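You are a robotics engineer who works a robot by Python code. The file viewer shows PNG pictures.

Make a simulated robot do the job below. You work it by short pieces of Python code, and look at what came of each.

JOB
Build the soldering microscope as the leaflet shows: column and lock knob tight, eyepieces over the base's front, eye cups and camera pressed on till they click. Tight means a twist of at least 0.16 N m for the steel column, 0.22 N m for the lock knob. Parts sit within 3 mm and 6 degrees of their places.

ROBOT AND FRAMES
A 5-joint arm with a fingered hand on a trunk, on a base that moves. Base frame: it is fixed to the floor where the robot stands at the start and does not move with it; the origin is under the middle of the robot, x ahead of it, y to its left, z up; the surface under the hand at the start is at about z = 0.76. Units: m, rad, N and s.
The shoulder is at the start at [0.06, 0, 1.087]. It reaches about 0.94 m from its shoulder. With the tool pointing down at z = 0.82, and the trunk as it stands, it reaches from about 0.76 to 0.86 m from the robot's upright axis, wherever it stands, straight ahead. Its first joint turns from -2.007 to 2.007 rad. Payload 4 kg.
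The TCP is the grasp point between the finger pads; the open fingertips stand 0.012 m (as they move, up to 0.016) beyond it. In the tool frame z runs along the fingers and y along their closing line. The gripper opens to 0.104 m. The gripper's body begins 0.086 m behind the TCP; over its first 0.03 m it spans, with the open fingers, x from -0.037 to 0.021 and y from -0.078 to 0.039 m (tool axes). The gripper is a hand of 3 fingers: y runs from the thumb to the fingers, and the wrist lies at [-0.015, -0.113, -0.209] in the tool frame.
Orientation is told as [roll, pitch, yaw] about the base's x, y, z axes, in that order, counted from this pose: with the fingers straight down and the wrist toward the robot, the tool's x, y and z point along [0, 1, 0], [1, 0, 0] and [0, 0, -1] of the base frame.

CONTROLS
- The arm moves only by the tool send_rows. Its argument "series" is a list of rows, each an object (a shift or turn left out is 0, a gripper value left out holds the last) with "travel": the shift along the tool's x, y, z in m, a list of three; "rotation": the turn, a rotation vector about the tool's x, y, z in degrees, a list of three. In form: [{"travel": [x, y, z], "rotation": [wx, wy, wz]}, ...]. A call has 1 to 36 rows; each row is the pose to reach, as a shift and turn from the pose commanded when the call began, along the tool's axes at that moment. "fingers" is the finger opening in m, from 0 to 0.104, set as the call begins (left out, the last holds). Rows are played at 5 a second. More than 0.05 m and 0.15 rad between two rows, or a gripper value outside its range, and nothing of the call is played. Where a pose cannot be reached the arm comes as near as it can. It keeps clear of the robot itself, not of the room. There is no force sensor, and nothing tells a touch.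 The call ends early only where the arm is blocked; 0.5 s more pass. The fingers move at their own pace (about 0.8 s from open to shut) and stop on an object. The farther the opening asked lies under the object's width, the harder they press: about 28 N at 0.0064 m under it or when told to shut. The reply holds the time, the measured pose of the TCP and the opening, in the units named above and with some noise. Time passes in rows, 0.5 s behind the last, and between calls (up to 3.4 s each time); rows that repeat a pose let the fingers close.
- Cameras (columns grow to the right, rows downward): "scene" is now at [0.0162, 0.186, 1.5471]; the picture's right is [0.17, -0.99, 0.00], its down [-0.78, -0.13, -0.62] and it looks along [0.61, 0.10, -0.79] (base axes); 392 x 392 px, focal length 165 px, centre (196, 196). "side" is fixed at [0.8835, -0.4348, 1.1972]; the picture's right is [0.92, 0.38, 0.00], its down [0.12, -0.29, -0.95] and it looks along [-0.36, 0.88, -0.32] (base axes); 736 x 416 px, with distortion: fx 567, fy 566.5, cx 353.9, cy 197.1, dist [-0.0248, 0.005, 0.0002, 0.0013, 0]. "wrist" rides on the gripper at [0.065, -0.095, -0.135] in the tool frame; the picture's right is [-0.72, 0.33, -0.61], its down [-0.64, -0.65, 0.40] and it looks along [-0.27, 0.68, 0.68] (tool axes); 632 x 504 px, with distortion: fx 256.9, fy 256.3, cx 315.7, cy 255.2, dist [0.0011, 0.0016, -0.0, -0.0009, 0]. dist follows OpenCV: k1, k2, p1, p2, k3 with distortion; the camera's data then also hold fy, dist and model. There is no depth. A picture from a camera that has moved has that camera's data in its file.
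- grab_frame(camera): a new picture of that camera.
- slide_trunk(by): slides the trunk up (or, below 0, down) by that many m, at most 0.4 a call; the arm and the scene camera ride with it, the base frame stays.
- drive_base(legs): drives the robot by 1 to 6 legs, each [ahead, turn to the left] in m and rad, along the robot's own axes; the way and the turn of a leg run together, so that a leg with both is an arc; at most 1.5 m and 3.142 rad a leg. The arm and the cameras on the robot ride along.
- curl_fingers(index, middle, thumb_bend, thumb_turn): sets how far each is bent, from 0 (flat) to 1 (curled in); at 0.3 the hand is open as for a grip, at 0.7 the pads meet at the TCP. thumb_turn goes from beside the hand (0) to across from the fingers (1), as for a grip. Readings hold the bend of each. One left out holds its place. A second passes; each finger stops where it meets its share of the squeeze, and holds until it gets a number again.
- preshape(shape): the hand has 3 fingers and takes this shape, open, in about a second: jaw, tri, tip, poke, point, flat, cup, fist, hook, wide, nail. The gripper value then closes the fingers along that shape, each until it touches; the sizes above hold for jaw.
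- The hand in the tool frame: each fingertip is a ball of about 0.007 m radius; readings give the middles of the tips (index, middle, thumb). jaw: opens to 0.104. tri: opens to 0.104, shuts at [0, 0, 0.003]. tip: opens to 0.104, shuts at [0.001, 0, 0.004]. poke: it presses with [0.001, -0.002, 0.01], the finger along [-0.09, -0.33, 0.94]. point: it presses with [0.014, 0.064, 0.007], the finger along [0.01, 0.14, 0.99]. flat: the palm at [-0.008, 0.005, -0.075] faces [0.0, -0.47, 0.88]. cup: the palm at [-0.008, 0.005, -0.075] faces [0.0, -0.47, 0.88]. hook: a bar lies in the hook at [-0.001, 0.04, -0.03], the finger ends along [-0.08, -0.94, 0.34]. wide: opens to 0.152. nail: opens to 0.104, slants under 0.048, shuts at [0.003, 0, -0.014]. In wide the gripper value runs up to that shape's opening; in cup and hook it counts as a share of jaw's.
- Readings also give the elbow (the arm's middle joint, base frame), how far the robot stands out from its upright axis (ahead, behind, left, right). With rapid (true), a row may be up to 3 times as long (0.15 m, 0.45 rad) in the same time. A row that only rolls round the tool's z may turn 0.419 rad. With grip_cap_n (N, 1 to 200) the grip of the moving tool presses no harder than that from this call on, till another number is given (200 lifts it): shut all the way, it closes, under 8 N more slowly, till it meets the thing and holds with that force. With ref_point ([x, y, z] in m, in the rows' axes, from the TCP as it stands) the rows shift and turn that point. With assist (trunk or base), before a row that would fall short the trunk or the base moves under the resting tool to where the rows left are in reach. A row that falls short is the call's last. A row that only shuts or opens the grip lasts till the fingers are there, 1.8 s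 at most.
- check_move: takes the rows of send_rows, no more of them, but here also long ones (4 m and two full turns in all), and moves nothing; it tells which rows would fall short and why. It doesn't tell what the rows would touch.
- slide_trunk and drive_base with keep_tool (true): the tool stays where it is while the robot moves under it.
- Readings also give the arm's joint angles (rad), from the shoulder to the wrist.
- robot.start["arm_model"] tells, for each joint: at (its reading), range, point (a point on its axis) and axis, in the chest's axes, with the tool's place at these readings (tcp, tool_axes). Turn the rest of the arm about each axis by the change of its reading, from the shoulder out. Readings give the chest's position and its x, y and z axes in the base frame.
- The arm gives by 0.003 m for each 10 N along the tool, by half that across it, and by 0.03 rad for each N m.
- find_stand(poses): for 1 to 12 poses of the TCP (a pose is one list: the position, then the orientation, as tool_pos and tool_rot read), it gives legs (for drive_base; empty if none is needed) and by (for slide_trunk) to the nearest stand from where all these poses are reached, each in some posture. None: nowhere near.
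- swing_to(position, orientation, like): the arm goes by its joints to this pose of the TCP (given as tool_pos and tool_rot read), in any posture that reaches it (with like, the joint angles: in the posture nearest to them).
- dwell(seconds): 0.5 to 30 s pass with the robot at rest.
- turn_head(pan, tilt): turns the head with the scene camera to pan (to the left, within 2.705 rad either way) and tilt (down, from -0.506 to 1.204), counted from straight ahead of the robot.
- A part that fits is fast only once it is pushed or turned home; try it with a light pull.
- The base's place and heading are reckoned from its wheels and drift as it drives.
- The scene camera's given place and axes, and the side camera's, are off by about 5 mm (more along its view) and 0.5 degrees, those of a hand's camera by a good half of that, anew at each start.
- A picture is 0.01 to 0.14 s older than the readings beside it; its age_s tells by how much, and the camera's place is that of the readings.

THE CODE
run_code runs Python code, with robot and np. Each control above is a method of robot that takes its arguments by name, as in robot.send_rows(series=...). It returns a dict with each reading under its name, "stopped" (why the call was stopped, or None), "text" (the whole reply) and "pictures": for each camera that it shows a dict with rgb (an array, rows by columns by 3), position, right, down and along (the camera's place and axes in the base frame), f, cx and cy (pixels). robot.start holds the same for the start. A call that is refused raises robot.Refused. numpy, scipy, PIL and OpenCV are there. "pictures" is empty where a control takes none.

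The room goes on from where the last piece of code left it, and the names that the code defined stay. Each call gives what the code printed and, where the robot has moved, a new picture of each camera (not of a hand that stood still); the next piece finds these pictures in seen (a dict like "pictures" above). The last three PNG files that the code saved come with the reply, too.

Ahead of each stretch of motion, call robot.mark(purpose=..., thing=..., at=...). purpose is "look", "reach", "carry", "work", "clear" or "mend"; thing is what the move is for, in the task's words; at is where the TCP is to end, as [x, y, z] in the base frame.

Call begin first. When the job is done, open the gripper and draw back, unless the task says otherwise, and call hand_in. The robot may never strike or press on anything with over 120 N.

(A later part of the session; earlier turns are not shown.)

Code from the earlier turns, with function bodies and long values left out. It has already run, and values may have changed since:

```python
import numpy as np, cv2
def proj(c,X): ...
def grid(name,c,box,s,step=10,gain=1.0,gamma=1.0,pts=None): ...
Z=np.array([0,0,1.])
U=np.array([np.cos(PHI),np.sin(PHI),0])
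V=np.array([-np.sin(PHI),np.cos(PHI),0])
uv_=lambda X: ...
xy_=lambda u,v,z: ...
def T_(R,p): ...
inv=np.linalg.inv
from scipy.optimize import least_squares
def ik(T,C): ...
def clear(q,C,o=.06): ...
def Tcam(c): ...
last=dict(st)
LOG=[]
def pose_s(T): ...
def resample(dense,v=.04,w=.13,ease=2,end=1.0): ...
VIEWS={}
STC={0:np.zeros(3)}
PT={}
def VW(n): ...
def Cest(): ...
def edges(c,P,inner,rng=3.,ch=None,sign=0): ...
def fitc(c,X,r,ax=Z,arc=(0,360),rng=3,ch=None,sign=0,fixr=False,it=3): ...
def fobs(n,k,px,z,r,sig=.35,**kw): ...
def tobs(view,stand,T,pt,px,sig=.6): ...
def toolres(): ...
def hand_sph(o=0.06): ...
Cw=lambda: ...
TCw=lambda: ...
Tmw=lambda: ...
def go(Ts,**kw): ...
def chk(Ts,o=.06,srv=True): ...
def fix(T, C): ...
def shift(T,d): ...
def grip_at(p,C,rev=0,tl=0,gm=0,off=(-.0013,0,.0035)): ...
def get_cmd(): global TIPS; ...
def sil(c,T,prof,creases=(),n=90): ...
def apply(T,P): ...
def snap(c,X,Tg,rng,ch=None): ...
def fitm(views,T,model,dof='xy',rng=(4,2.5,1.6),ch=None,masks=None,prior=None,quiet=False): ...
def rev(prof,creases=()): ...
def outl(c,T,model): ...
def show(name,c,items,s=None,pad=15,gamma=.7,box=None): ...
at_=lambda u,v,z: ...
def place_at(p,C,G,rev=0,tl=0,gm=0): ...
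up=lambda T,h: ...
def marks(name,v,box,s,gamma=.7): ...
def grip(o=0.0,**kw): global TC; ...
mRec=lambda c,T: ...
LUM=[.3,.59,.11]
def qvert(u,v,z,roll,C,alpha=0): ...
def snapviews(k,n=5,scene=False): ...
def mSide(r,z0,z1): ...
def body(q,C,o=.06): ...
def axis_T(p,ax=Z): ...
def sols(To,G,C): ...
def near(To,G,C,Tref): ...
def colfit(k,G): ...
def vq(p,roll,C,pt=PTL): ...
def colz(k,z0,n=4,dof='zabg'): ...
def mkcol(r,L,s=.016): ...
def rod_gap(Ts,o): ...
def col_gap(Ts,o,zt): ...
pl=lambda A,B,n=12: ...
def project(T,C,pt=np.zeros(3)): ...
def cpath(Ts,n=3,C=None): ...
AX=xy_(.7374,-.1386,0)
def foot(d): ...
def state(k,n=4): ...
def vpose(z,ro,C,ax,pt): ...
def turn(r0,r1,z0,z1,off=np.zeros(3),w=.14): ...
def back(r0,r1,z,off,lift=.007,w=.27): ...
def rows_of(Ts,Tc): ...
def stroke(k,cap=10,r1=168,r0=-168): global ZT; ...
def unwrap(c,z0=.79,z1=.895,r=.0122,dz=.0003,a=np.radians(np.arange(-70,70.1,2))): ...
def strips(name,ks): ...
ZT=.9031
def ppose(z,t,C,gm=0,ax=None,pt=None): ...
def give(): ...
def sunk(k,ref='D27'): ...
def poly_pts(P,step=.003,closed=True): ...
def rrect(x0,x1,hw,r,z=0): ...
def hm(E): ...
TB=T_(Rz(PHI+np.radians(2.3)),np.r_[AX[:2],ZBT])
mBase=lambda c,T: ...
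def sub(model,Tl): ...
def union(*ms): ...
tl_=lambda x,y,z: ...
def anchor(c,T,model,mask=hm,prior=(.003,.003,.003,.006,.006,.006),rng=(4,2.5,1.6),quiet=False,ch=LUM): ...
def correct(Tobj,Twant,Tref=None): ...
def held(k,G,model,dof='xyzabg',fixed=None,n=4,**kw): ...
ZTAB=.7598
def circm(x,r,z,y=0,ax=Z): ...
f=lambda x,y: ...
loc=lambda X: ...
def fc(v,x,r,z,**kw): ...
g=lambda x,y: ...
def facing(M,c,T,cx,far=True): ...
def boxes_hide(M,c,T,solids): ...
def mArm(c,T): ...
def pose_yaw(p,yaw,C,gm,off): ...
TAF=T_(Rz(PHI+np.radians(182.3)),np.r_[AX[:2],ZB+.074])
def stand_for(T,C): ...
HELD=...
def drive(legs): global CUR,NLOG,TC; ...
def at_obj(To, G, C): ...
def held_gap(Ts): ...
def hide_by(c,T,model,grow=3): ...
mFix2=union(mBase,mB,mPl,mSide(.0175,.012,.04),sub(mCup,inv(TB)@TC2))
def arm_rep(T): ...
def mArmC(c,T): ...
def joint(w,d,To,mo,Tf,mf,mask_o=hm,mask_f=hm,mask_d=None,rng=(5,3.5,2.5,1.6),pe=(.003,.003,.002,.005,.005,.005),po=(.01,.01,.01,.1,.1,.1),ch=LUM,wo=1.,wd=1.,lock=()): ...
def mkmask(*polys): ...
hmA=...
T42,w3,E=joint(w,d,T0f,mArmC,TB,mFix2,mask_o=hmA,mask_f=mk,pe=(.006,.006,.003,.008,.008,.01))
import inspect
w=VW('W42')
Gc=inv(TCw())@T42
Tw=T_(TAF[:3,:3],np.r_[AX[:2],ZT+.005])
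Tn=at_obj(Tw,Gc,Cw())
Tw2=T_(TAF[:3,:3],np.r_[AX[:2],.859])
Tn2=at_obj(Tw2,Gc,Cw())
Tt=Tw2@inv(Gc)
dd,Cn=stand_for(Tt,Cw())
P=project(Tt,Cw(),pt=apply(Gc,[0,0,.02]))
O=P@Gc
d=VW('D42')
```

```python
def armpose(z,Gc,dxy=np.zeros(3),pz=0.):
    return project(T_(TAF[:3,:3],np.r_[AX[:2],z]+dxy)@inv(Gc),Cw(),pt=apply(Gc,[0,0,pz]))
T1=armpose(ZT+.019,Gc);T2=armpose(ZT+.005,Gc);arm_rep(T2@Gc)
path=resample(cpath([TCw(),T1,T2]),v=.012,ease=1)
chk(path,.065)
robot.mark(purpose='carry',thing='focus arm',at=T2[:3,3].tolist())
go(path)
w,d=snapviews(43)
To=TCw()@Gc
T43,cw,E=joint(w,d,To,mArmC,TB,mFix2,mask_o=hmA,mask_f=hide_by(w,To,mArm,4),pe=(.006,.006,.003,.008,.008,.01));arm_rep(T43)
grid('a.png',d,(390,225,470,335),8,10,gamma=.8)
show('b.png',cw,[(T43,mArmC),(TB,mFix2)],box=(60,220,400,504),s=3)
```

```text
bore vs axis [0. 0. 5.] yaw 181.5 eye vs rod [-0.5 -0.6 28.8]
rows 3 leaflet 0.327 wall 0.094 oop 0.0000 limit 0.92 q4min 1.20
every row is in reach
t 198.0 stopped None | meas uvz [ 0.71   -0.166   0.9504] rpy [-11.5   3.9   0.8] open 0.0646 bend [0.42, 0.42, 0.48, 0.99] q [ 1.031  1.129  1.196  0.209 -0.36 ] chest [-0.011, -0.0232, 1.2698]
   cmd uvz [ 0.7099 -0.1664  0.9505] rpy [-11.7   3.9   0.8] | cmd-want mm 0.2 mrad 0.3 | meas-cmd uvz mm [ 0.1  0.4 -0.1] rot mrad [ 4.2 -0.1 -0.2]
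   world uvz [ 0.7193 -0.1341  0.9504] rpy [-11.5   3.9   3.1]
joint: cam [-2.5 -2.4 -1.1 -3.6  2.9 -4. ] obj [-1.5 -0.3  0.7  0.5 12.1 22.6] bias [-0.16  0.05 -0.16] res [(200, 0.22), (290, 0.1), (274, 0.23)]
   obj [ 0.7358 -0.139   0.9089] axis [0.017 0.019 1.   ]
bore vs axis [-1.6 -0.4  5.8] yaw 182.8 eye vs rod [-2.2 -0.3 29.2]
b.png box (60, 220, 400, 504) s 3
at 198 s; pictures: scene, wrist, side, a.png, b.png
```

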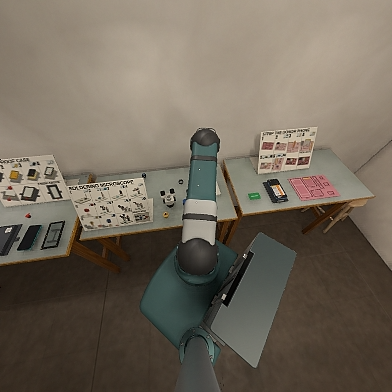

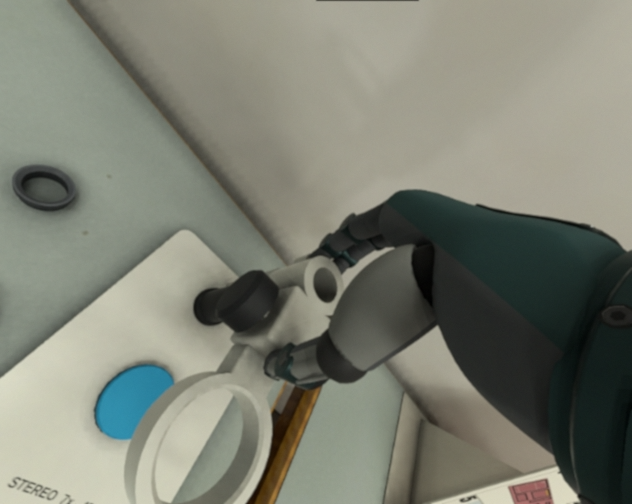

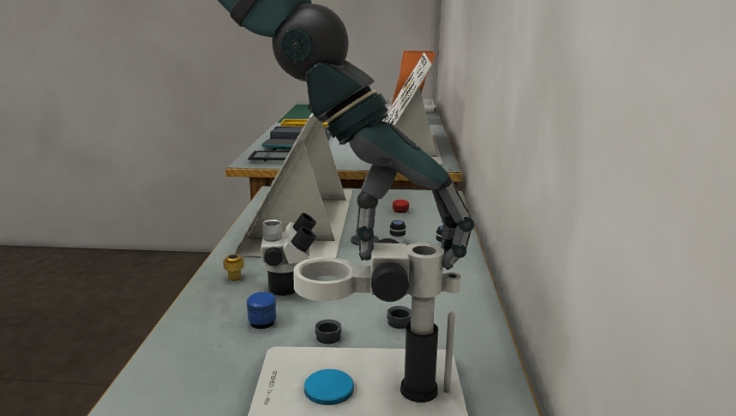

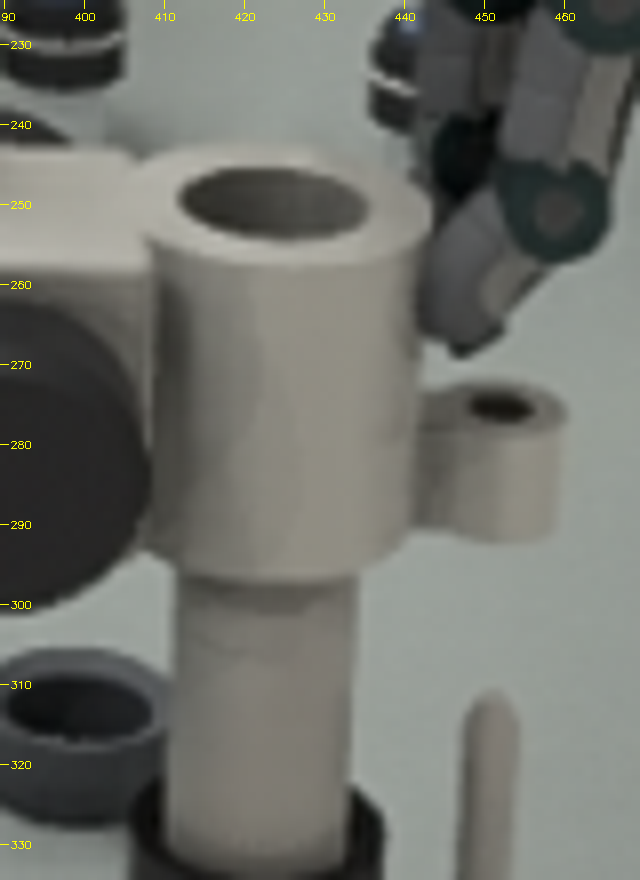

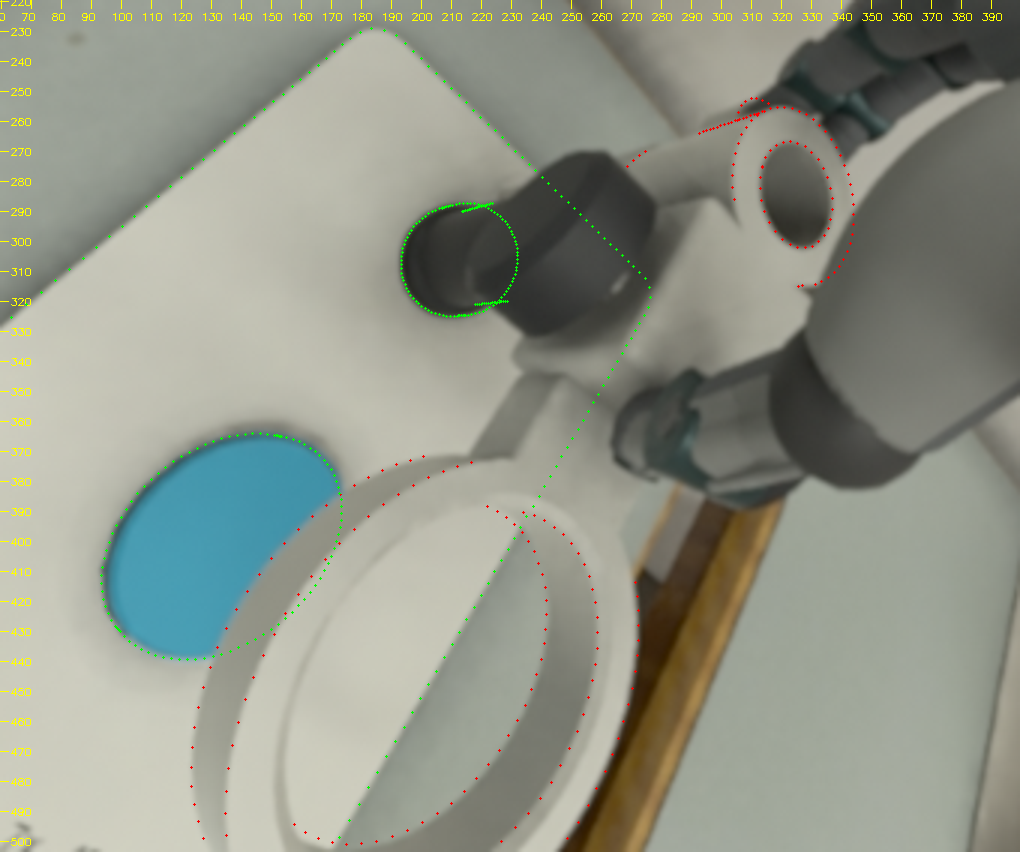

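```python
Tcol=T_(np.eye(3),np.r_[AX[:2],0])
mC=union(mSide(.0122,.865,ZT-.002),)
show('a.png',d,[(T43,mArmC),(Tcol,mC)],box=(385,235,470,335),s=9,gamma=.8)
Tc2=fitm([d],Tcol,mC,'xg',ch=LUM)
print(np.round(1000*uv_(Tc2[:3,3]-Tcol[:3,3]),2))
# arm in the hand now vs. before
for k,Tk in ((42,T42),(43,T43)):
    pass
w42=VW('W42')
a=w42['rgb'].astype(float);b=w['rgb'].astype(float)
from PIL import Image
im=np.stack([a.mean(2),b.mean(2),b.mean(2)],2)[230:504,100:380]
Image.fromarray(np.clip(im*1.2,0,255).astype(np.uint8)).resize((1120,1096),Image.BICUBIC).save('b.png')
```

```text
a.png box (385, 235, 470, 335) s 9
fit xg moved [0.5] bias [0.31] med res 0.08 n [48] -> uvz [ 0.7379 -0.1386  0.    ] axis [0. 0. 1.]
[ 0.48 -0.    0.  ]
at 198 s; pictures: a.png, b.png
```

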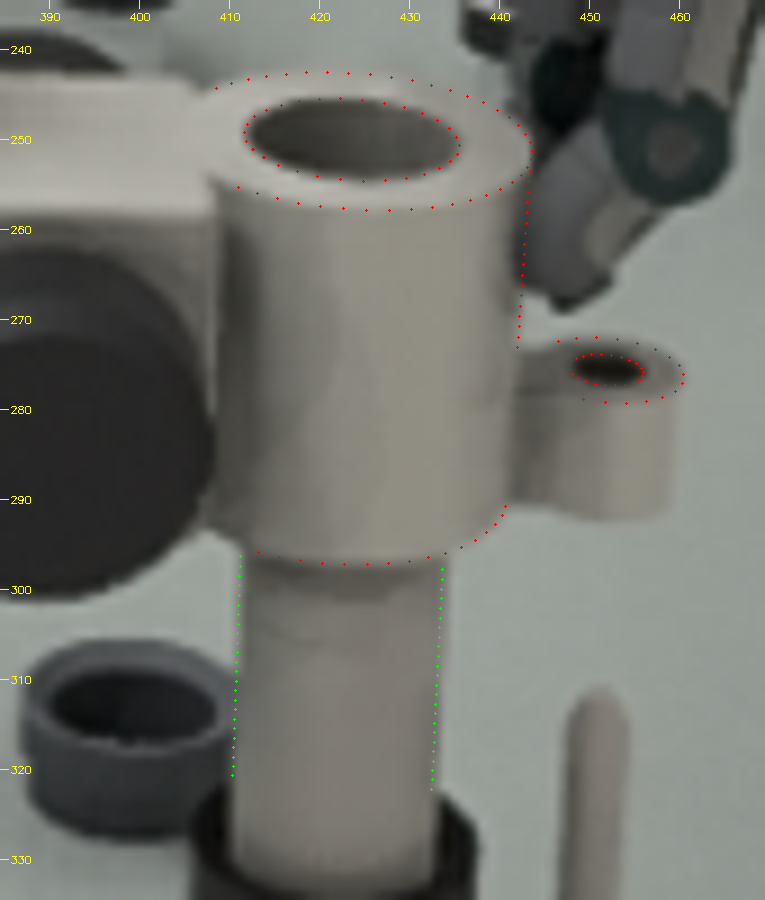

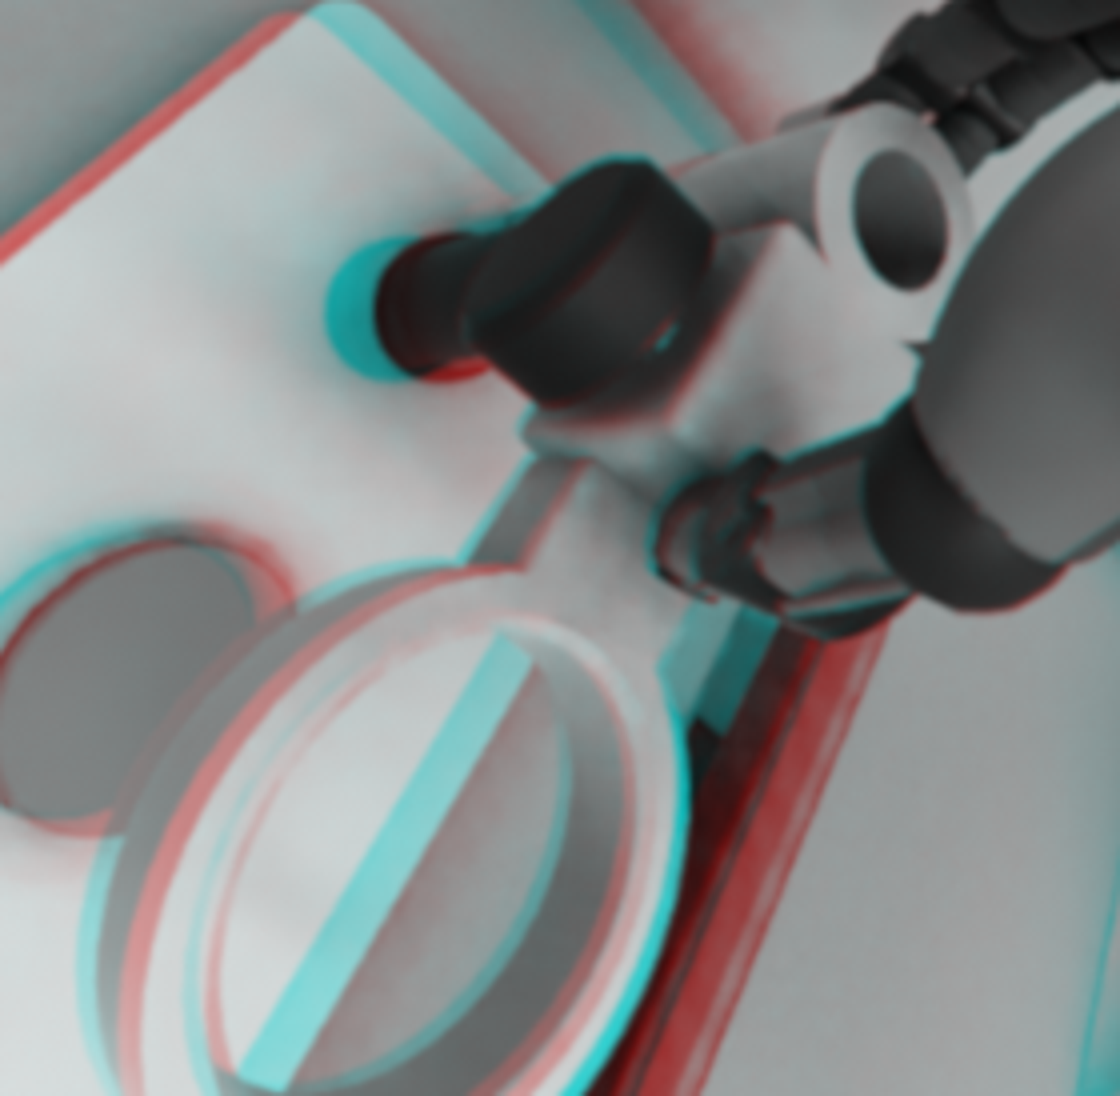

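```python
d42=VW('D42')
show('a.png',d42,[(Tcol,lambda c,T:circm(0,.0122,ZT)),(Tcol,lambda c,T:circm(0,.004,.9185))],box=(400,270,450,310),s=16,gamma=.8)
Gc=inv(TCw())@T43
dxy=.0004*U
for z in (ZT+.003,ZT-.012,.882,.859):
    Tn=armpose(z,Gc,dxy);O=Tn@Gc;print(pose_s(Tn),np.round(uv_(O[:3,2]),3));arm_rep(O)
print(pose_s(TCw()))
```

```text
a.png box (400, 270, 450, 310) s 16
uvz [ 0.7207 -0.1342  0.9475] rpy [-11.2   3.    2.2] [0.003 0.011 1.   ]
bore vs axis [ 0.4 -0.   3. ] yaw 181.9 eye vs rod [-0.1 -0.4 26.8]
uvz [ 0.7207 -0.1342  0.9325] rpy [-11.2   3.    2.2] [0.003 0.011 1.   ]
bore vs axis [  0.4  -0.  -12. ] yaw 181.9 eye vs rod [-0.1 -0.4 11.8]
uvz [ 0.7207 -0.1342  0.9234] rpy [-11.2   3.    2.2] [0.003 0.011 1.   ]
bore vs axis [  0.4  -0.  -21.1] yaw 181.9 eye vs rod [-0.1 -0.4  2.7]
uvz [ 0.7207 -0.1342  0.9004] rpy [-11.2   3.    2.2] [0.003 0.011 1.   ]
bore vs axis [  0.4  -0.  -44.1] yaw 181.9 eye vs rod [ -0.1  -0.4 -20.3]
uvz [ 0.7192 -0.1345  0.9505] rpy [-11.7   3.9   3.1]
at 198 s; pictures: a.png
```

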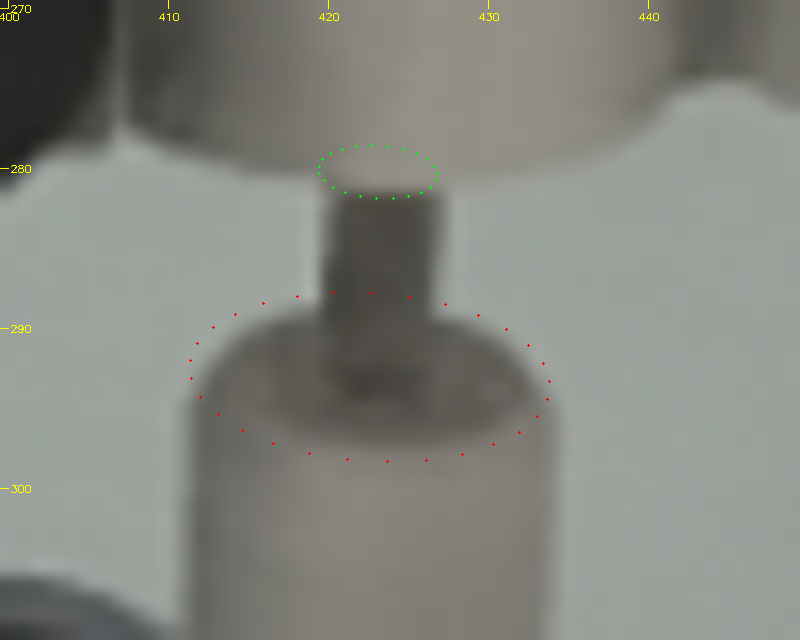

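```python
Ta=armpose(ZT+.003,Gc,dxy);Tb=armpose(.883,Gc,dxy)
path=[Ta]+resample(pl(Ta,Tb),v=.007,ease=1)
robot.mark(purpose='carry',thing='focus arm',at=Tb[:3,3].tolist())
go(path)
w,d=snapviews(44)
To=TCw()@Gc
T44,cw,E=joint(w,d,To,mArmC,TB,mFix2,mask_o=hmA,mask_f=hide_by(w,To,mArm,4),pe=(.006,.006,.003,.008,.008,.01));arm_rep(T44)
grid('a.png',d,(390,245,470,345),8,10,gamma=.8)
show('b.png',cw,[(T44,mArmC),(TB,mFix2)],box=(60,220,400,504),s=3)
```

```text
t 199.4 stopped None | meas uvz [ 0.7111 -0.1671  0.9238] rpy [-11.2   3.1  -0. ] open 0.0646 bend [0.42, 0.42, 0.49, 0.99] q [ 1.031  1.187  1.169  0.164 -0.342] chest [-0.0109, -0.0232, 1.2698]
   cmd uvz [ 0.7116 -0.1662  0.9241] rpy [-11.3   3.   -0.1] | cmd-want mm 0.3 mrad 0.4 | meas-cmd uvz mm [-0.5 -0.9 -0.3] rot mrad [0.8 1.6 1.2]
   world uvz [ 0.7204 -0.1352  0.9238] rpy [-11.2   3.1   2.3]
joint: cam [-2.1 -0.8 -1.3 -3.9  0.1 -3.6] obj [-0.   0.3 -0.5 -2.  -0.8 -2.1] bias [-0.13  0.05 -0.16] res [(201, 0.23), (311, 0.11), (217, 0.25)]
   obj [ 0.7379 -0.1383  0.8822] axis [0.001 0.013 1.   ]
bore vs axis [  0.5   0.3 -20.9] yaw 181.7 eye vs rod [ 0.  -0.2  3. ]
b.png box (60, 220, 400, 504) s 3
at 199 s; pictures: scene, wrist, side, a.png, b.png
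```

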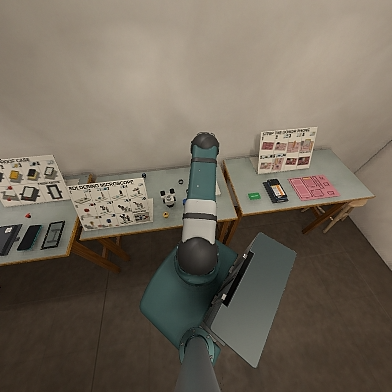

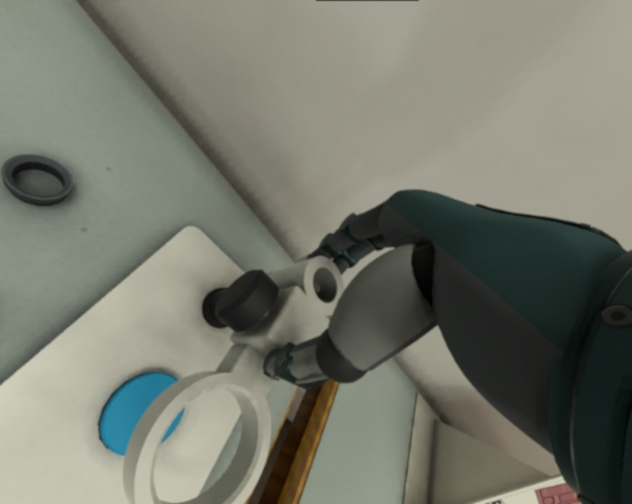

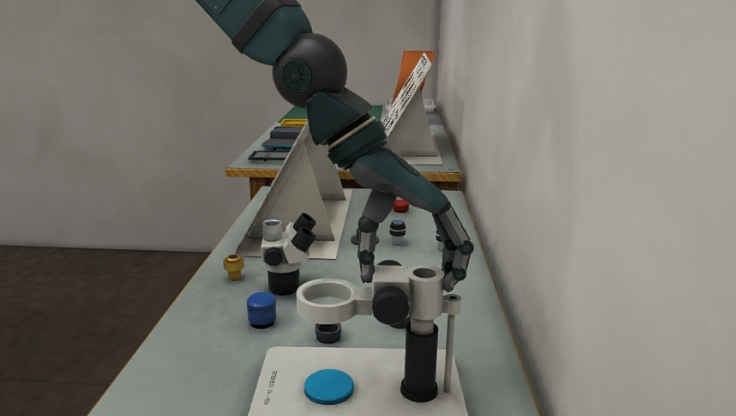

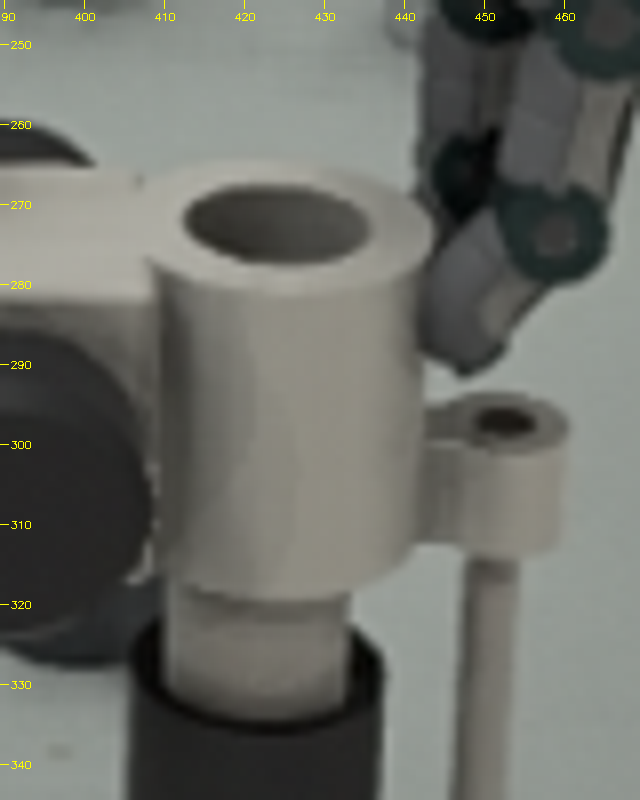

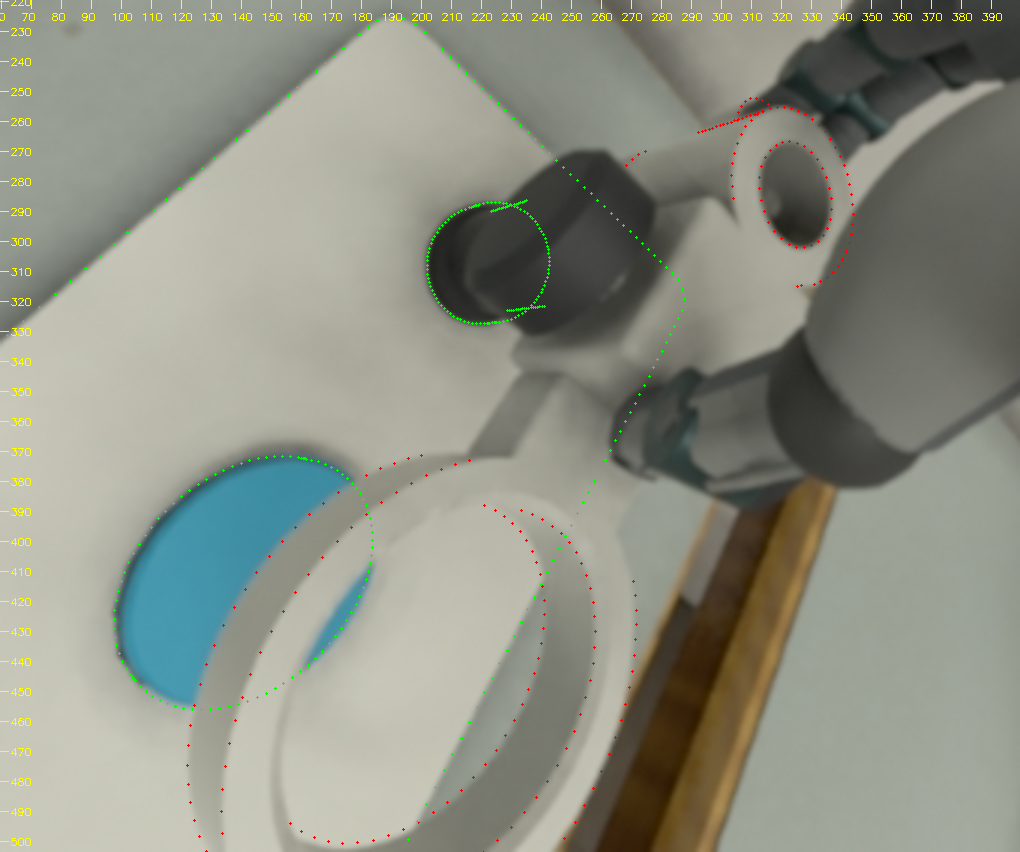

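```python
Gc=inv(TCw())@T44
Tb=up(TCw(),.858-T44[2,3])
robot.mark(purpose='carry',thing='focus arm',at=Tb[:3,3].tolist())
go(resample(pl(TCw(),Tb),v=.007,ease=1));give()
w,d=snapviews(45)
To=TCw()@Gc
T45,cw,E=joint(w,d,To,mArmC,TB,mFix2,mask_o=hmA,mask_f=hide_by(w,To,mArm,4),pe=(.006,.006,.003,.008,.008,.01));arm_rep(T45)
grid('a.png',d,(390,265,470,365),8,10,gamma=.8)
print([rod_gap([TCw()],o) for o in (.065,.07,.075,.08,.09)])
```

```text
t 200.7 stopped None | meas uvz [ 0.7109 -0.1665  0.9008] rpy [-11.3   3.    0. ] open 0.0646 bend [0.42, 0.42, 0.49, 0.99] q [ 1.033  1.239  1.141  0.14  -0.342] chest [-0.0114, -0.0231, 1.2699]
   cmd uvz [ 0.7116 -0.1662  0.9001] rpy [-11.2   3.   -0.1] | cmd-want mm 0.2 mrad 0.3 | meas-cmd uvz mm [-0.7 -0.2  0.8] rot mrad [-0.4 -0.9  2.1]
   world uvz [ 0.7202 -0.1345  0.9008] rpy [-11.3   3.    2.3]
   give: joints mrad [-0. -2.  6. -4. -1.] rot [-0.4 -0.9  2.1] tips [[0.0065, 0.0433, 0.0037], [-0.0092, 0.0432, 0.0045], [-0.0002, -0.041, 0.0033]]
joint: cam [-2.6 -1.7 -1.2 -4.6  0.5 -4.3] obj [-0.7 -0.   1.4  5.8 -0.1  0.1] bias [-0.17  0.05 -0.19] res [(200, 0.24), (289, 0.12), (187, 0.23)]
   obj [ 0.7372 -0.1383  0.8596] axis [0.002 0.007 1.   ]
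bore vs axis [ -0.2   0.3 -43.5] yaw 181.7 eye vs rod [ -0.7  -0.2 -19.6]
[array([11.]), array([10.]), array([9.]), array([8.]), array([8.])]
at 201 s; pictures: scene, wrist, side, a.png
```

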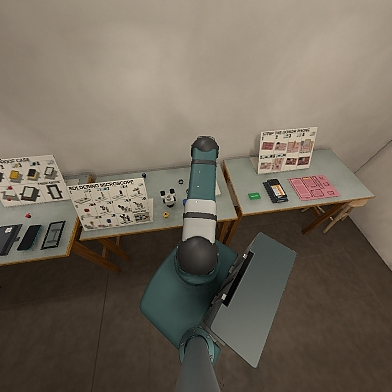

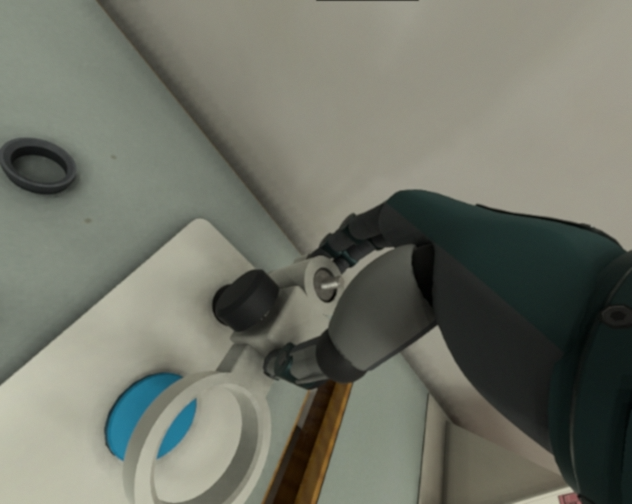

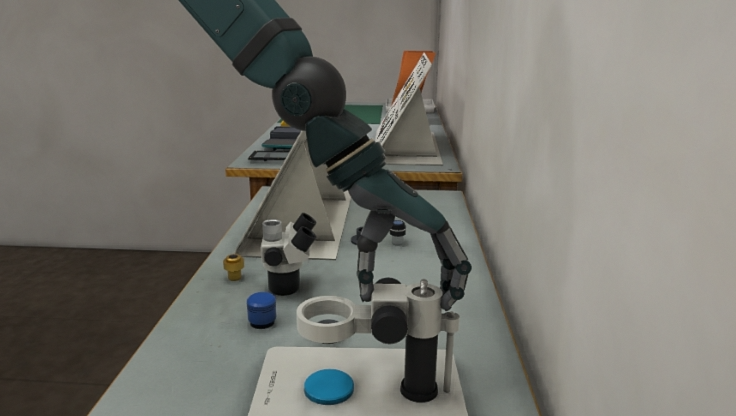

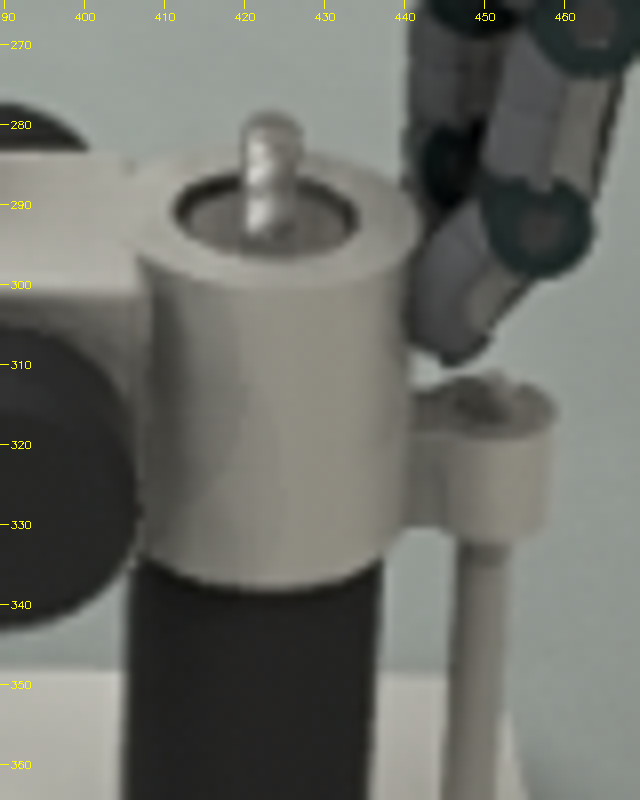

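```python
TA=T45.copy()
K0=xy_(.7207,.531,.77)
res=[]
for k in VIEWS if 'VIEWS' in globals() else []:
    pass
```

```text
at 201 s; pictures: none, as the robot has not moved
```

```python
def bestviews(X,n=6,marg=15):
    res=[]
    for k in VIEWS:
        c=VW(k);Tc_=Tcam(c);p=apply(inv(Tc_),X)
        if p[2]<.05: continue
        px=proj(c,X[None])[0] if proj(c,X[None]).ndim==2 else proj(c,X[None]);H,W=c['rgb'].shape[:2]
        if marg<px[0]<W-marg and marg<px[1]<H-marg: res.append((round(1000*p[2]/c['f'],2),k,np.round(px)))
    return sorted(res,key=lambda r:r[0])
r=bestviews(K0);print([x for x in r if x[1][0]!='D'][:20])
def tile(name,items,rad=30,s=5,gamma=.7,ncol=4):
    ims=[]
    for c,px in items:
        x,y=int(px[0]),int(px[1]);im=Image.fromarray((255*(np.clip(c['rgb'],0,255)/255.)**gamma).astype(np.uint8)).crop((x-rad,y-rad,x+rad,y+rad)).resize((2*rad*s,2*rad*s),Image.BICUBIC);ims.append(im)
    nr=(len(ims)+ncol-1)//ncol;o=Image.new('RGB',(ncol*2*rad*s,nr*2*rad*s))
    for i,im in enumerate(ims): o.paste(im,((i%ncol)*2*rad*s,(i//ncol)*2*rad*s))
    o.save(name)
rr=[x for x in r if x[1][0]!='D'][:7]+[x for x in r if x[1]=='D45']
tile('a.png',[(VW(x[1]),x[2]) for x in rr],rad=22,s=7);print([x[1] for x in rr])
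```

```text
[(np.float64(0.46), 'W4', array([ 91., 208.])), (np.float64(0.46), 'W5', array([ 82., 212.])), (np.float64(0.47), 'W7', array([ 93., 204.])), (np.float64(0.89), 'W3', array([150., 297.])), (np.float64(1.59), 'W40', array([342., 484.])), (np.float64(1.94), 'W28', array([612., 334.])), (np.float64(1.96), 'W24', array([611., 328.])), (np.float64(1.96), 'W25', array([613., 327.])), (np.float64(1.96), 'W26', array([611., 329.])), (np.float64(1.96), 'W27', array([613., 327.])), (np.float64(1.98), 'W22', array([607., 329.])), (np.float64(2.3), 'W1', array([221., 201.])), (np.float64(5.89), 'S0', array([119., 198.])), (np.float64(6.67), 'S3', array([148., 212.])), (np.float64(6.67), 'S6', array([148., 212.])), (np.float64(7.35), 'S41', array([114., 188.]))]
['W4', 'W5', 'W7', 'W3', 'W40', 'W28', 'W24', 'D45']
at 201 s; pictures: a.png
```

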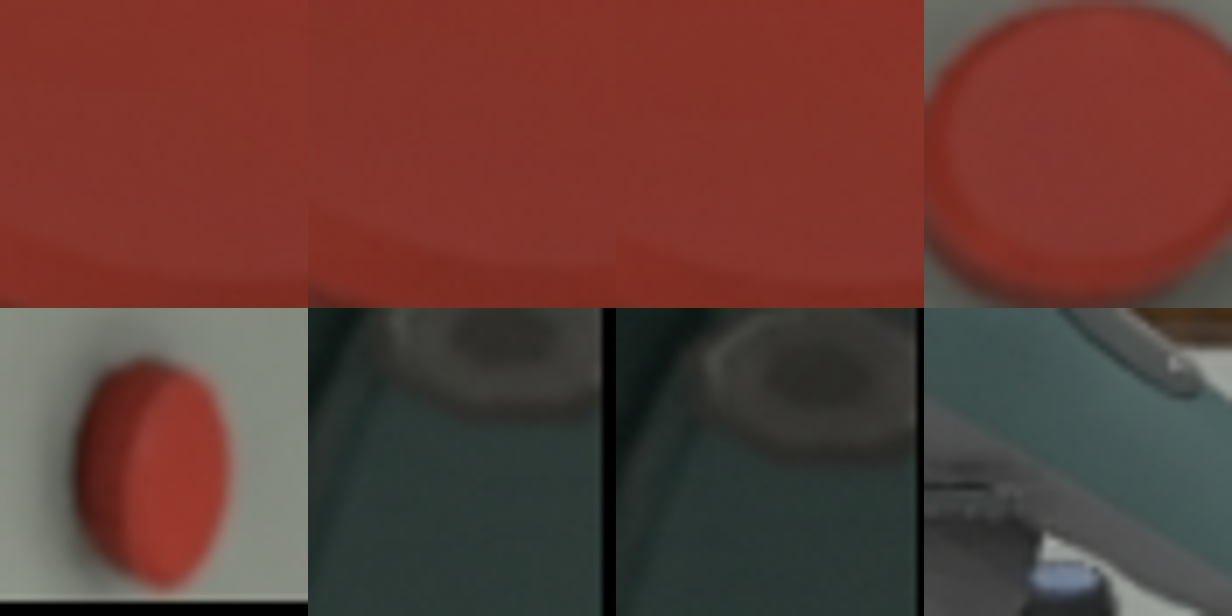

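```python
ks=['W4','W3','W40','D44']
its=[(VW(k),proj(VW(k),K0[None]).reshape(-1)) for k in ks]
ims=[]
for (c,px),rad in zip(its,(70,40,24,14)):
    x,y=int(px[0]),int(px[1]);ims.append(Image.fromarray((255*(np.clip(c['rgb'],0,255)/255.)**.6).astype(np.uint8)).crop((x-rad,y-rad,x+rad,y+rad)).resize((560,560),Image.BICUBIC))
o=Image.new('RGB',(1120,1120))
for i,im in enumerate(ims): o.paste(im,((i%2)*560,(i//2)*560))
o.save('a.png')
for k in ks: print(k,np.round(uv_(Tcam(VW(k))[:3,3]),3))
```

```text
W4 [0.675 0.461 0.905]
W3 [0.647 0.484 1.031]
W40 [0.785 0.087 1.086]
D44 [ 0.702 -0.696  1.196]
at 201 s; pictures: a.png
```

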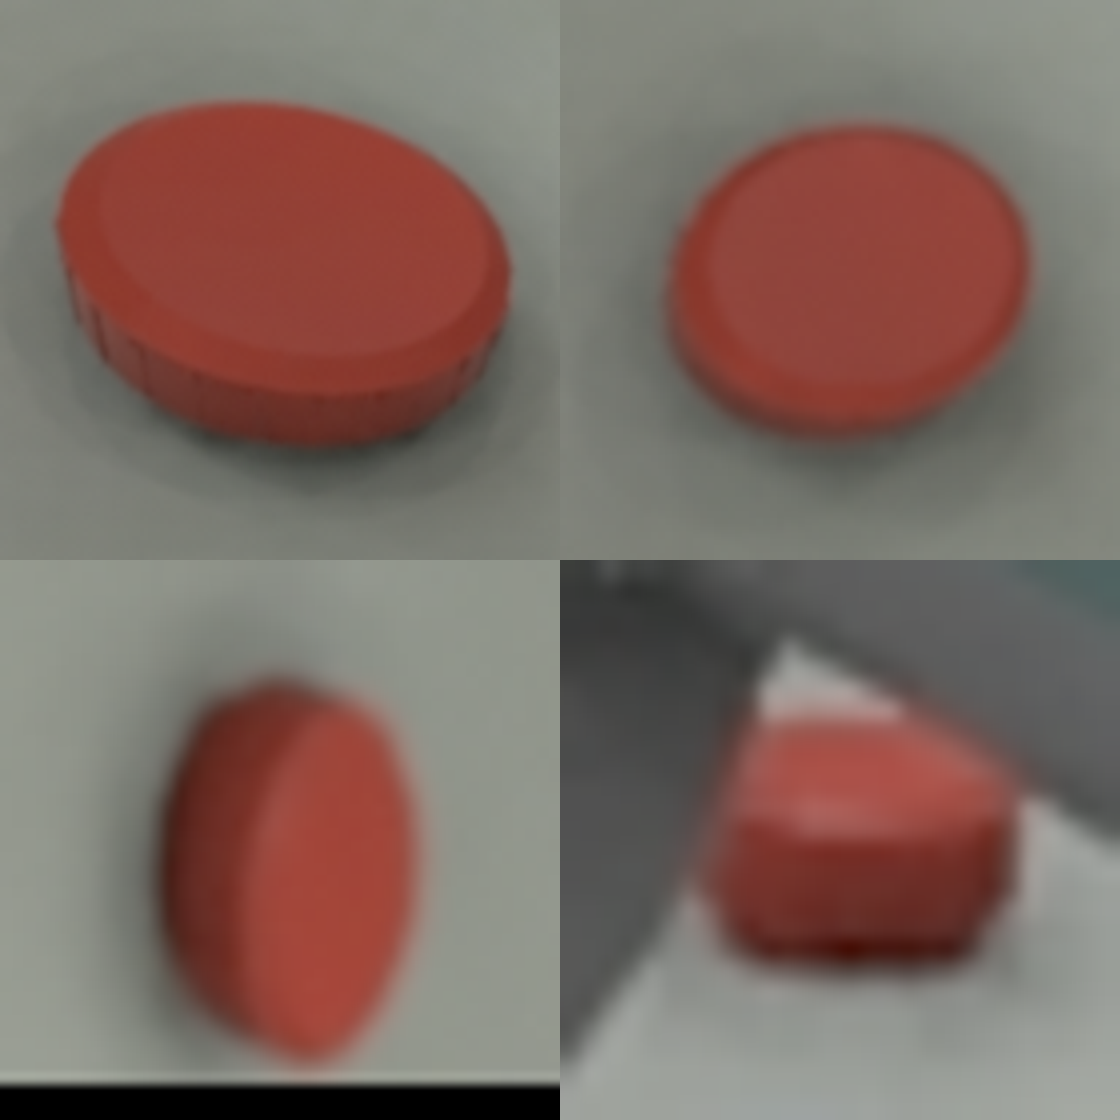

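```python
def fitshape(views,p0,mk,pos0,rng=(4,2.5,1.6),ch=LUM,masks=None,prior=None,R=np.eye(3),free=(0,1),shiftpx=1.0):
    """mk(p)->model; fits shape params p, place, and a small pixel shift for each view"""
    p=np.array(p0,float);n=len(p);pos=np.array(pos0,float);x=np.r_[p,np.zeros(len(free)),np.zeros(2*len(views))]
    Bm=np.stack([U,V,Z],1)
    def TT(x):
        dd=np.zeros(3);dd[list(free)]=x[n:n+len(free)];return T_(R,pos+Bm@dd)
    from scipy.spatial import cKDTree
    for rg in rng:
        dat=[]
        for j,c in enumerate(views):
            T=TT(x);M=mk(x[:n])(c,T);X=apply(T,M[:,:3]);E,nn,ok,w=snap(c,X,M[:,3:]@T[:3,:3].T,rg,ch)
            if masks and masks[j] is not None: ok&=masks[j](E)
            dat.append((E[ok],nn[ok],np.sqrt(np.minimum(w/np.median(w[ok]),1))[ok]))
        def f(x):
            r=[]
            for j,(c,(E,nn,w)) in enumerate(zip(views,dat)):
                T=TT(x);M=mk(x[:n])(c,T);px=proj(c,apply(T,M[:,:3]))+x[n+len(free)+2*j:n+len(free)+2*j+2]
                i=cKDTree(px).query(E)[1];r.append(w*((px[i]-E)*nn).sum(1))
            return np.concatenate(r+[(x[:n]-p0)/(np.array(prior) if prior else .003),x[n+len(free):]/shiftpx])
        s=least_squares(f,x,loss='cauchy',f_scale=.5,x_scale=np.r_[[1e-3]*(n+len(free)),[1]*(2*len(views))],diff_step=None);x=s.x
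    print('shape mm',np.round(1000*x[:n],1),'uvz',np.round(uv_(TT(x)[:3,3]),4),'px',np.round(x[n+len(free):],1),'res %.2f'%np.median(abs(s.fun)))
    return x[:n],TT(x)
```

```text
at 201 s; pictures: none, as the robot has not moved
```

```python
def fitshape(views,p0,mk,T0,rng=(4,2.5,1.6,1.6),ch=LUM,masks=None,prior=.002,free=(0,1),shiftpx=1.0):
    """mk(p)->(profile, crease indices)"""
    p0=np.array(p0,float);n=len(p0);x=np.r_[p0,np.zeros(len(free)),np.zeros(2*len(views))];Bm=np.stack([U,V,Z],1);m=n+len(free)
    def TT(x):
        dd=np.zeros(3);dd[list(free)]=x[n:m];return shift(T0,Bm@dd)
    for rg in rng:
        dat=[];prof,ci=mk(x[:n]);prof=np.array(prof,float);S=np.linspace(0,len(prof)-1,200*(len(prof)-1)+1);ii=np.arange(len(prof));RZ=np.stack([np.interp(S,ii,prof[:,k]) for k in (0,1)],1)
        for j,c in enumerate(views):
            T=TT(x);M=sil(c,T,prof,[tuple(prof[i]) for i in ci]);X=apply(T,M[:,:3]);px=proj(c,X);E,nn,ok,w=snap(c,X,M[:,3:]@T[:3,:3].T,rg,ch)
            if masks and masks[j] is not None: ok&=masks[j](E)
            s_=S[np.linalg.norm(np.stack([np.hypot(M[:,0],M[:,1]),M[:,2]],1)[:,None]-RZ[None],axis=2).argmin(1)];a=np.arctan2(M[:,1],M[:,0])
            dat.append((s_[ok],a[ok],E[ok],nn[ok],np.sqrt(np.minimum(w/np.median(w[ok]),1))[ok]))
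        def f(x):
            pr=np.array(mk(x[:n])[0],float);r=[]
            for j,(c,(s_,a,E,nn,w)) in enumerate(zip(views,dat)):
                rr=np.interp(s_,ii,pr[:,0]);P=np.stack([rr*np.cos(a),rr*np.sin(a),np.interp(s_,ii,pr[:,1])],1)
                r.append(w*((proj(c,apply(TT(x),P))+x[m+2*j:m+2*j+2]-E)*nn).sum(1))
            return np.concatenate(r+[(x[:n]-p0)/prior,x[m:]/shiftpx])
        s=least_squares(f,x,loss='cauchy',f_scale=.5,x_scale=np.r_[[1e-3]*m,[1]*(2*len(views))]);x=s.x
    print('shape mm',np.round(1000*x[:n],1),'uvz',np.round(uv_(TT(x)[:3,3]),4),'px',np.round(x[m:],1),'res %.2f'%np.median(abs(s.fun)))
    return x[:n],TT(x),x[m:].reshape(-1,2)
def mkmodel(mk,p):
    prof,ci=mk(p);return rev(prof,[tuple(np.array(prof[i],float)) for i in ci])
def showt(name,its,rad=None,size=560,gamma=.6,ncol=2):
    ims=[]
    for c,items in its:
        cols=[(0,255,0),(255,255,0),(0,255,255),(255,0,255)];pts=[outl(c,T,m) for T,m in items];a=np.vstack(pts);ce=(a.max(0)+a.min(0))/2;r=int((a.max(0)-a.min(0)).max()*.65)+4
        x,y=int(ce[0])-r,int(ce[1])-r;im=Image.fromarray((255*(np.clip(c['rgb'],0,255)/255.)**gamma).astype(np.uint8)).crop((x,y,x+2*r,y+2*r)).resize((size,size),Image.BICUBIC)
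        from PIL import ImageDraw
        dr=ImageDraw.Draw(im)
        for k,P in enumerate(pts):
            for p in (P-[x,y]+.5)*size/(2*r): dr.ellipse([p[0]-1,p[1]-1,p[0]+1,p[1]+1],fill=cols[k%4])
        ims.append(im)
    o=Image.new('RGB',(ncol*size,((len(ims)+ncol-1)//ncol)*size))
    for i,im in enumerate(ims): o.paste(im,((i%ncol)*size,(i//ncol)*size))
    o.save(name)
mkK=lambda p:([(p[0],0),(p[0],p[1]),(p[2],p[1]),(p[2],p[3]),(p[4],p[5])],[3,4])
vs=[VW(k) for k in ('W4','W3','W40','D43')]
pK,TK,sh=fitshape(vs,[.012,.005,.018,.018,.015,.021],mkK,T_(np.eye(3),xy_(.7207,.531,ZTAB)),ch=[1,-1,0],rng=(5,4,3,2,1.6),shiftpx=1.5)
mK=mkmodel(mkK,pK);showt('a.png',[(c,[(TK,mK)]) for c in vs])
```

```text
shape mm [14.3  4.8 19.1 17.4 19.1 17.4] uvz [0.7234 0.5315 0.7598] px [ 0.1  1.1 -1.5  2.1 -0.2 -1.  -0.9 -0.8] res 0.14
at 201 s; pictures: a.png
```

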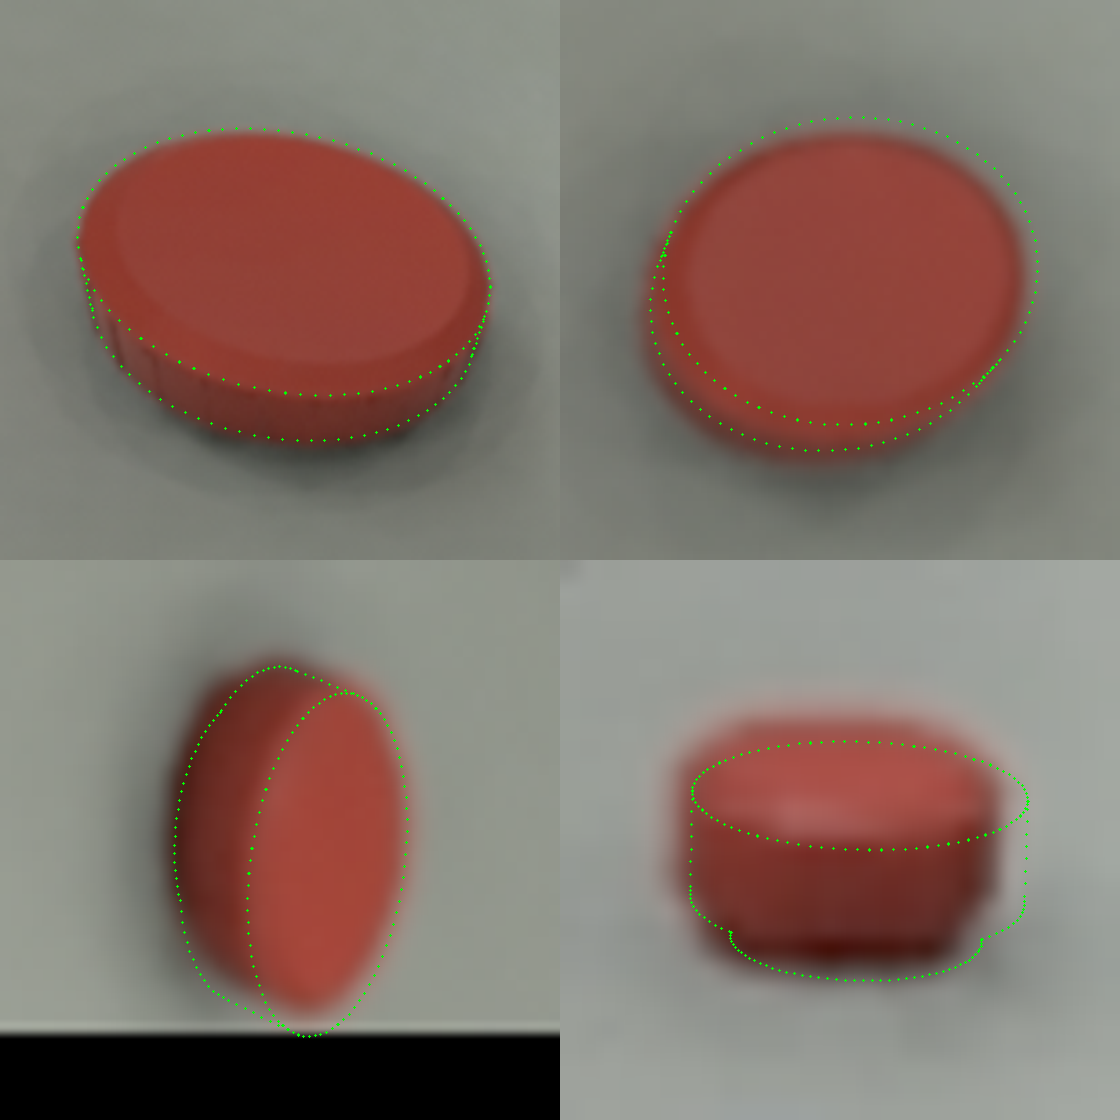

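```python
pK=np.array([.0143,.0048,.019,.0174,.016,.0196]);mK=mkmodel(mkK,pK);TK=T_(np.eye(3),xy_(.7225,.5315,ZTAB))
HELD0=HELD;HELD=None
def standd(d,dz=0):
    C=Cw();return T_(C[:3,:3],C[:3,3]+d*C[:3,0]+[0,0,dz])
pk=np.r_[TK[:2,3],.7722]
for d in (.28,.34,.37):
  for dz in (0,.06):
    C=standd(d,dz);o=[]
    for tl,gm in ((0,0),(0,.1),(0,.15),(-.2,.1),(.2,.1)):
        T=grip_at(pk,C,0,tl,gm);q,e=ik(T,C);o.append(np.round(1000*clear(q,C,.06)[0]))
    print(d,dz,o,np.round(q,2),np.round(uv_(apply(C,[.06,0,0])),3))
print([ (k,np.round(uv_(STC[k]),3)) for k in STC], [ (l['t'],l['robot x, y, heading']) for l in LOG[::25]])
```

```text
0.28 0 [np.float64(11.0), np.float64(28.0), np.float64(36.0), np.float64(19.0), np.float64(21.0)] [ 0.3   1.33  1.51 -0.27  0.37] [0.223 0.228 1.27 ]
0.28 0.06 [np.float64(11.0), np.float64(29.0), np.float64(36.0), np.float64(19.0), np.float64(22.0)] [ 0.3   1.5   1.35 -0.28  0.37] [0.223 0.228 1.33 ]
0.34 0 [np.float64(15.0), np.float64(33.0), np.float64(42.0), np.float64(24.0), np.float64(26.0)] [ 0.33  1.27  1.73 -0.44  0.37] [0.265 0.271 1.27 ]
0.34 0.06 [np.float64(15.0), np.float64(33.0), np.float64(43.0), np.float64(24.0), np.float64(27.0)] [ 0.33  1.44  1.58 -0.45  0.37] [0.265 0.271 1.33 ]
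0.37 0 [np.float64(17.0), np.float64(35.0), np.float64(44.0), np.float64(26.0), np.float64(28.0)] [ 0.35  1.25  1.83 -0.52  0.37] [0.286 0.293 1.27 ]
0.37 0.06 [np.float64(17.0), np.float64(36.0), np.float64(45.0), np.float64(27.0), np.float64(28.0)] [ 0.35  1.43  1.67 -0.54  0.37] [0.286 0.293 1.33 ]
[(0, array([0., 0., 0.])), (1, array([0.229, 0.22 , 0.   ])), (2, array([-0.018, -0.02 ,  0.   ]))] [(3.1, [-0.0029, -0.0006, -0.001]), (64.5, [0.1473, 0.2812, 1.093]), (157.7, [0.1473, 0.2812, 1.093])]
at 201 s; pictures: none, as the robot has not moved
```

```python
H0=xy_(.53,.135,.83)
r=bestviews(H0,marg=30);print([(x[0],x[1]) for x in r if x[1][0]=='W'])
def crops(name,ks,X,size=.085,px=420,ncol=3,gamma=.7):
    ims=[]
    for k in ks:
        c=VW(k);p=proj(c,X[None]).reshape(-1);rad=int(np.abs(proj(c,X[None]+size*np.r_[np.eye(3),-np.eye(3)])-p).max());x,y=int(p[0]),int(p[1])
        ims.append(Image.fromarray((255*(np.clip(c['rgb'],0,255)/255.)**gamma).astype(np.uint8)).crop((x-rad,y-rad,x+rad,y+rad)).resize((px,px),Image.BICUBIC))
    o=Image.new('RGB',(ncol*px,((len(ims)+ncol-1)//ncol)*px))
    for i,im in enumerate(ims): o.paste(im,((i%ncol)*px,(i//ncol)*px))
    o.save(name)
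crops('a.png',['W1','W11','W12','W23','W38','W39','W40','W41','D45'] if 'W41' in VIEWS else ['W1','W11','W12','W23','W38','W39','W40','D45'],H0)
```

```text
[(np.float64(0.99), 'W39'), (np.float64(1.08), 'W38'), (np.float64(1.11), 'W12'), (np.float64(1.11), 'W13'), (np.float64(1.15), 'W23'), (np.float64(1.22), 'W11'), (np.float64(1.23), 'W14'), (np.float64(1.25), 'W28'), (np.float64(1.26), 'W25'), (np.float64(1.26), 'W26'), (np.float64(1.26), 'W27'), (np.float64(1.27), 'W24'), (np.float64(1.28), 'W22'), (np.float64(1.38), 'W40'), (np.float64(1.39), 'W1')]
at 201 s; pictures: a.png
```

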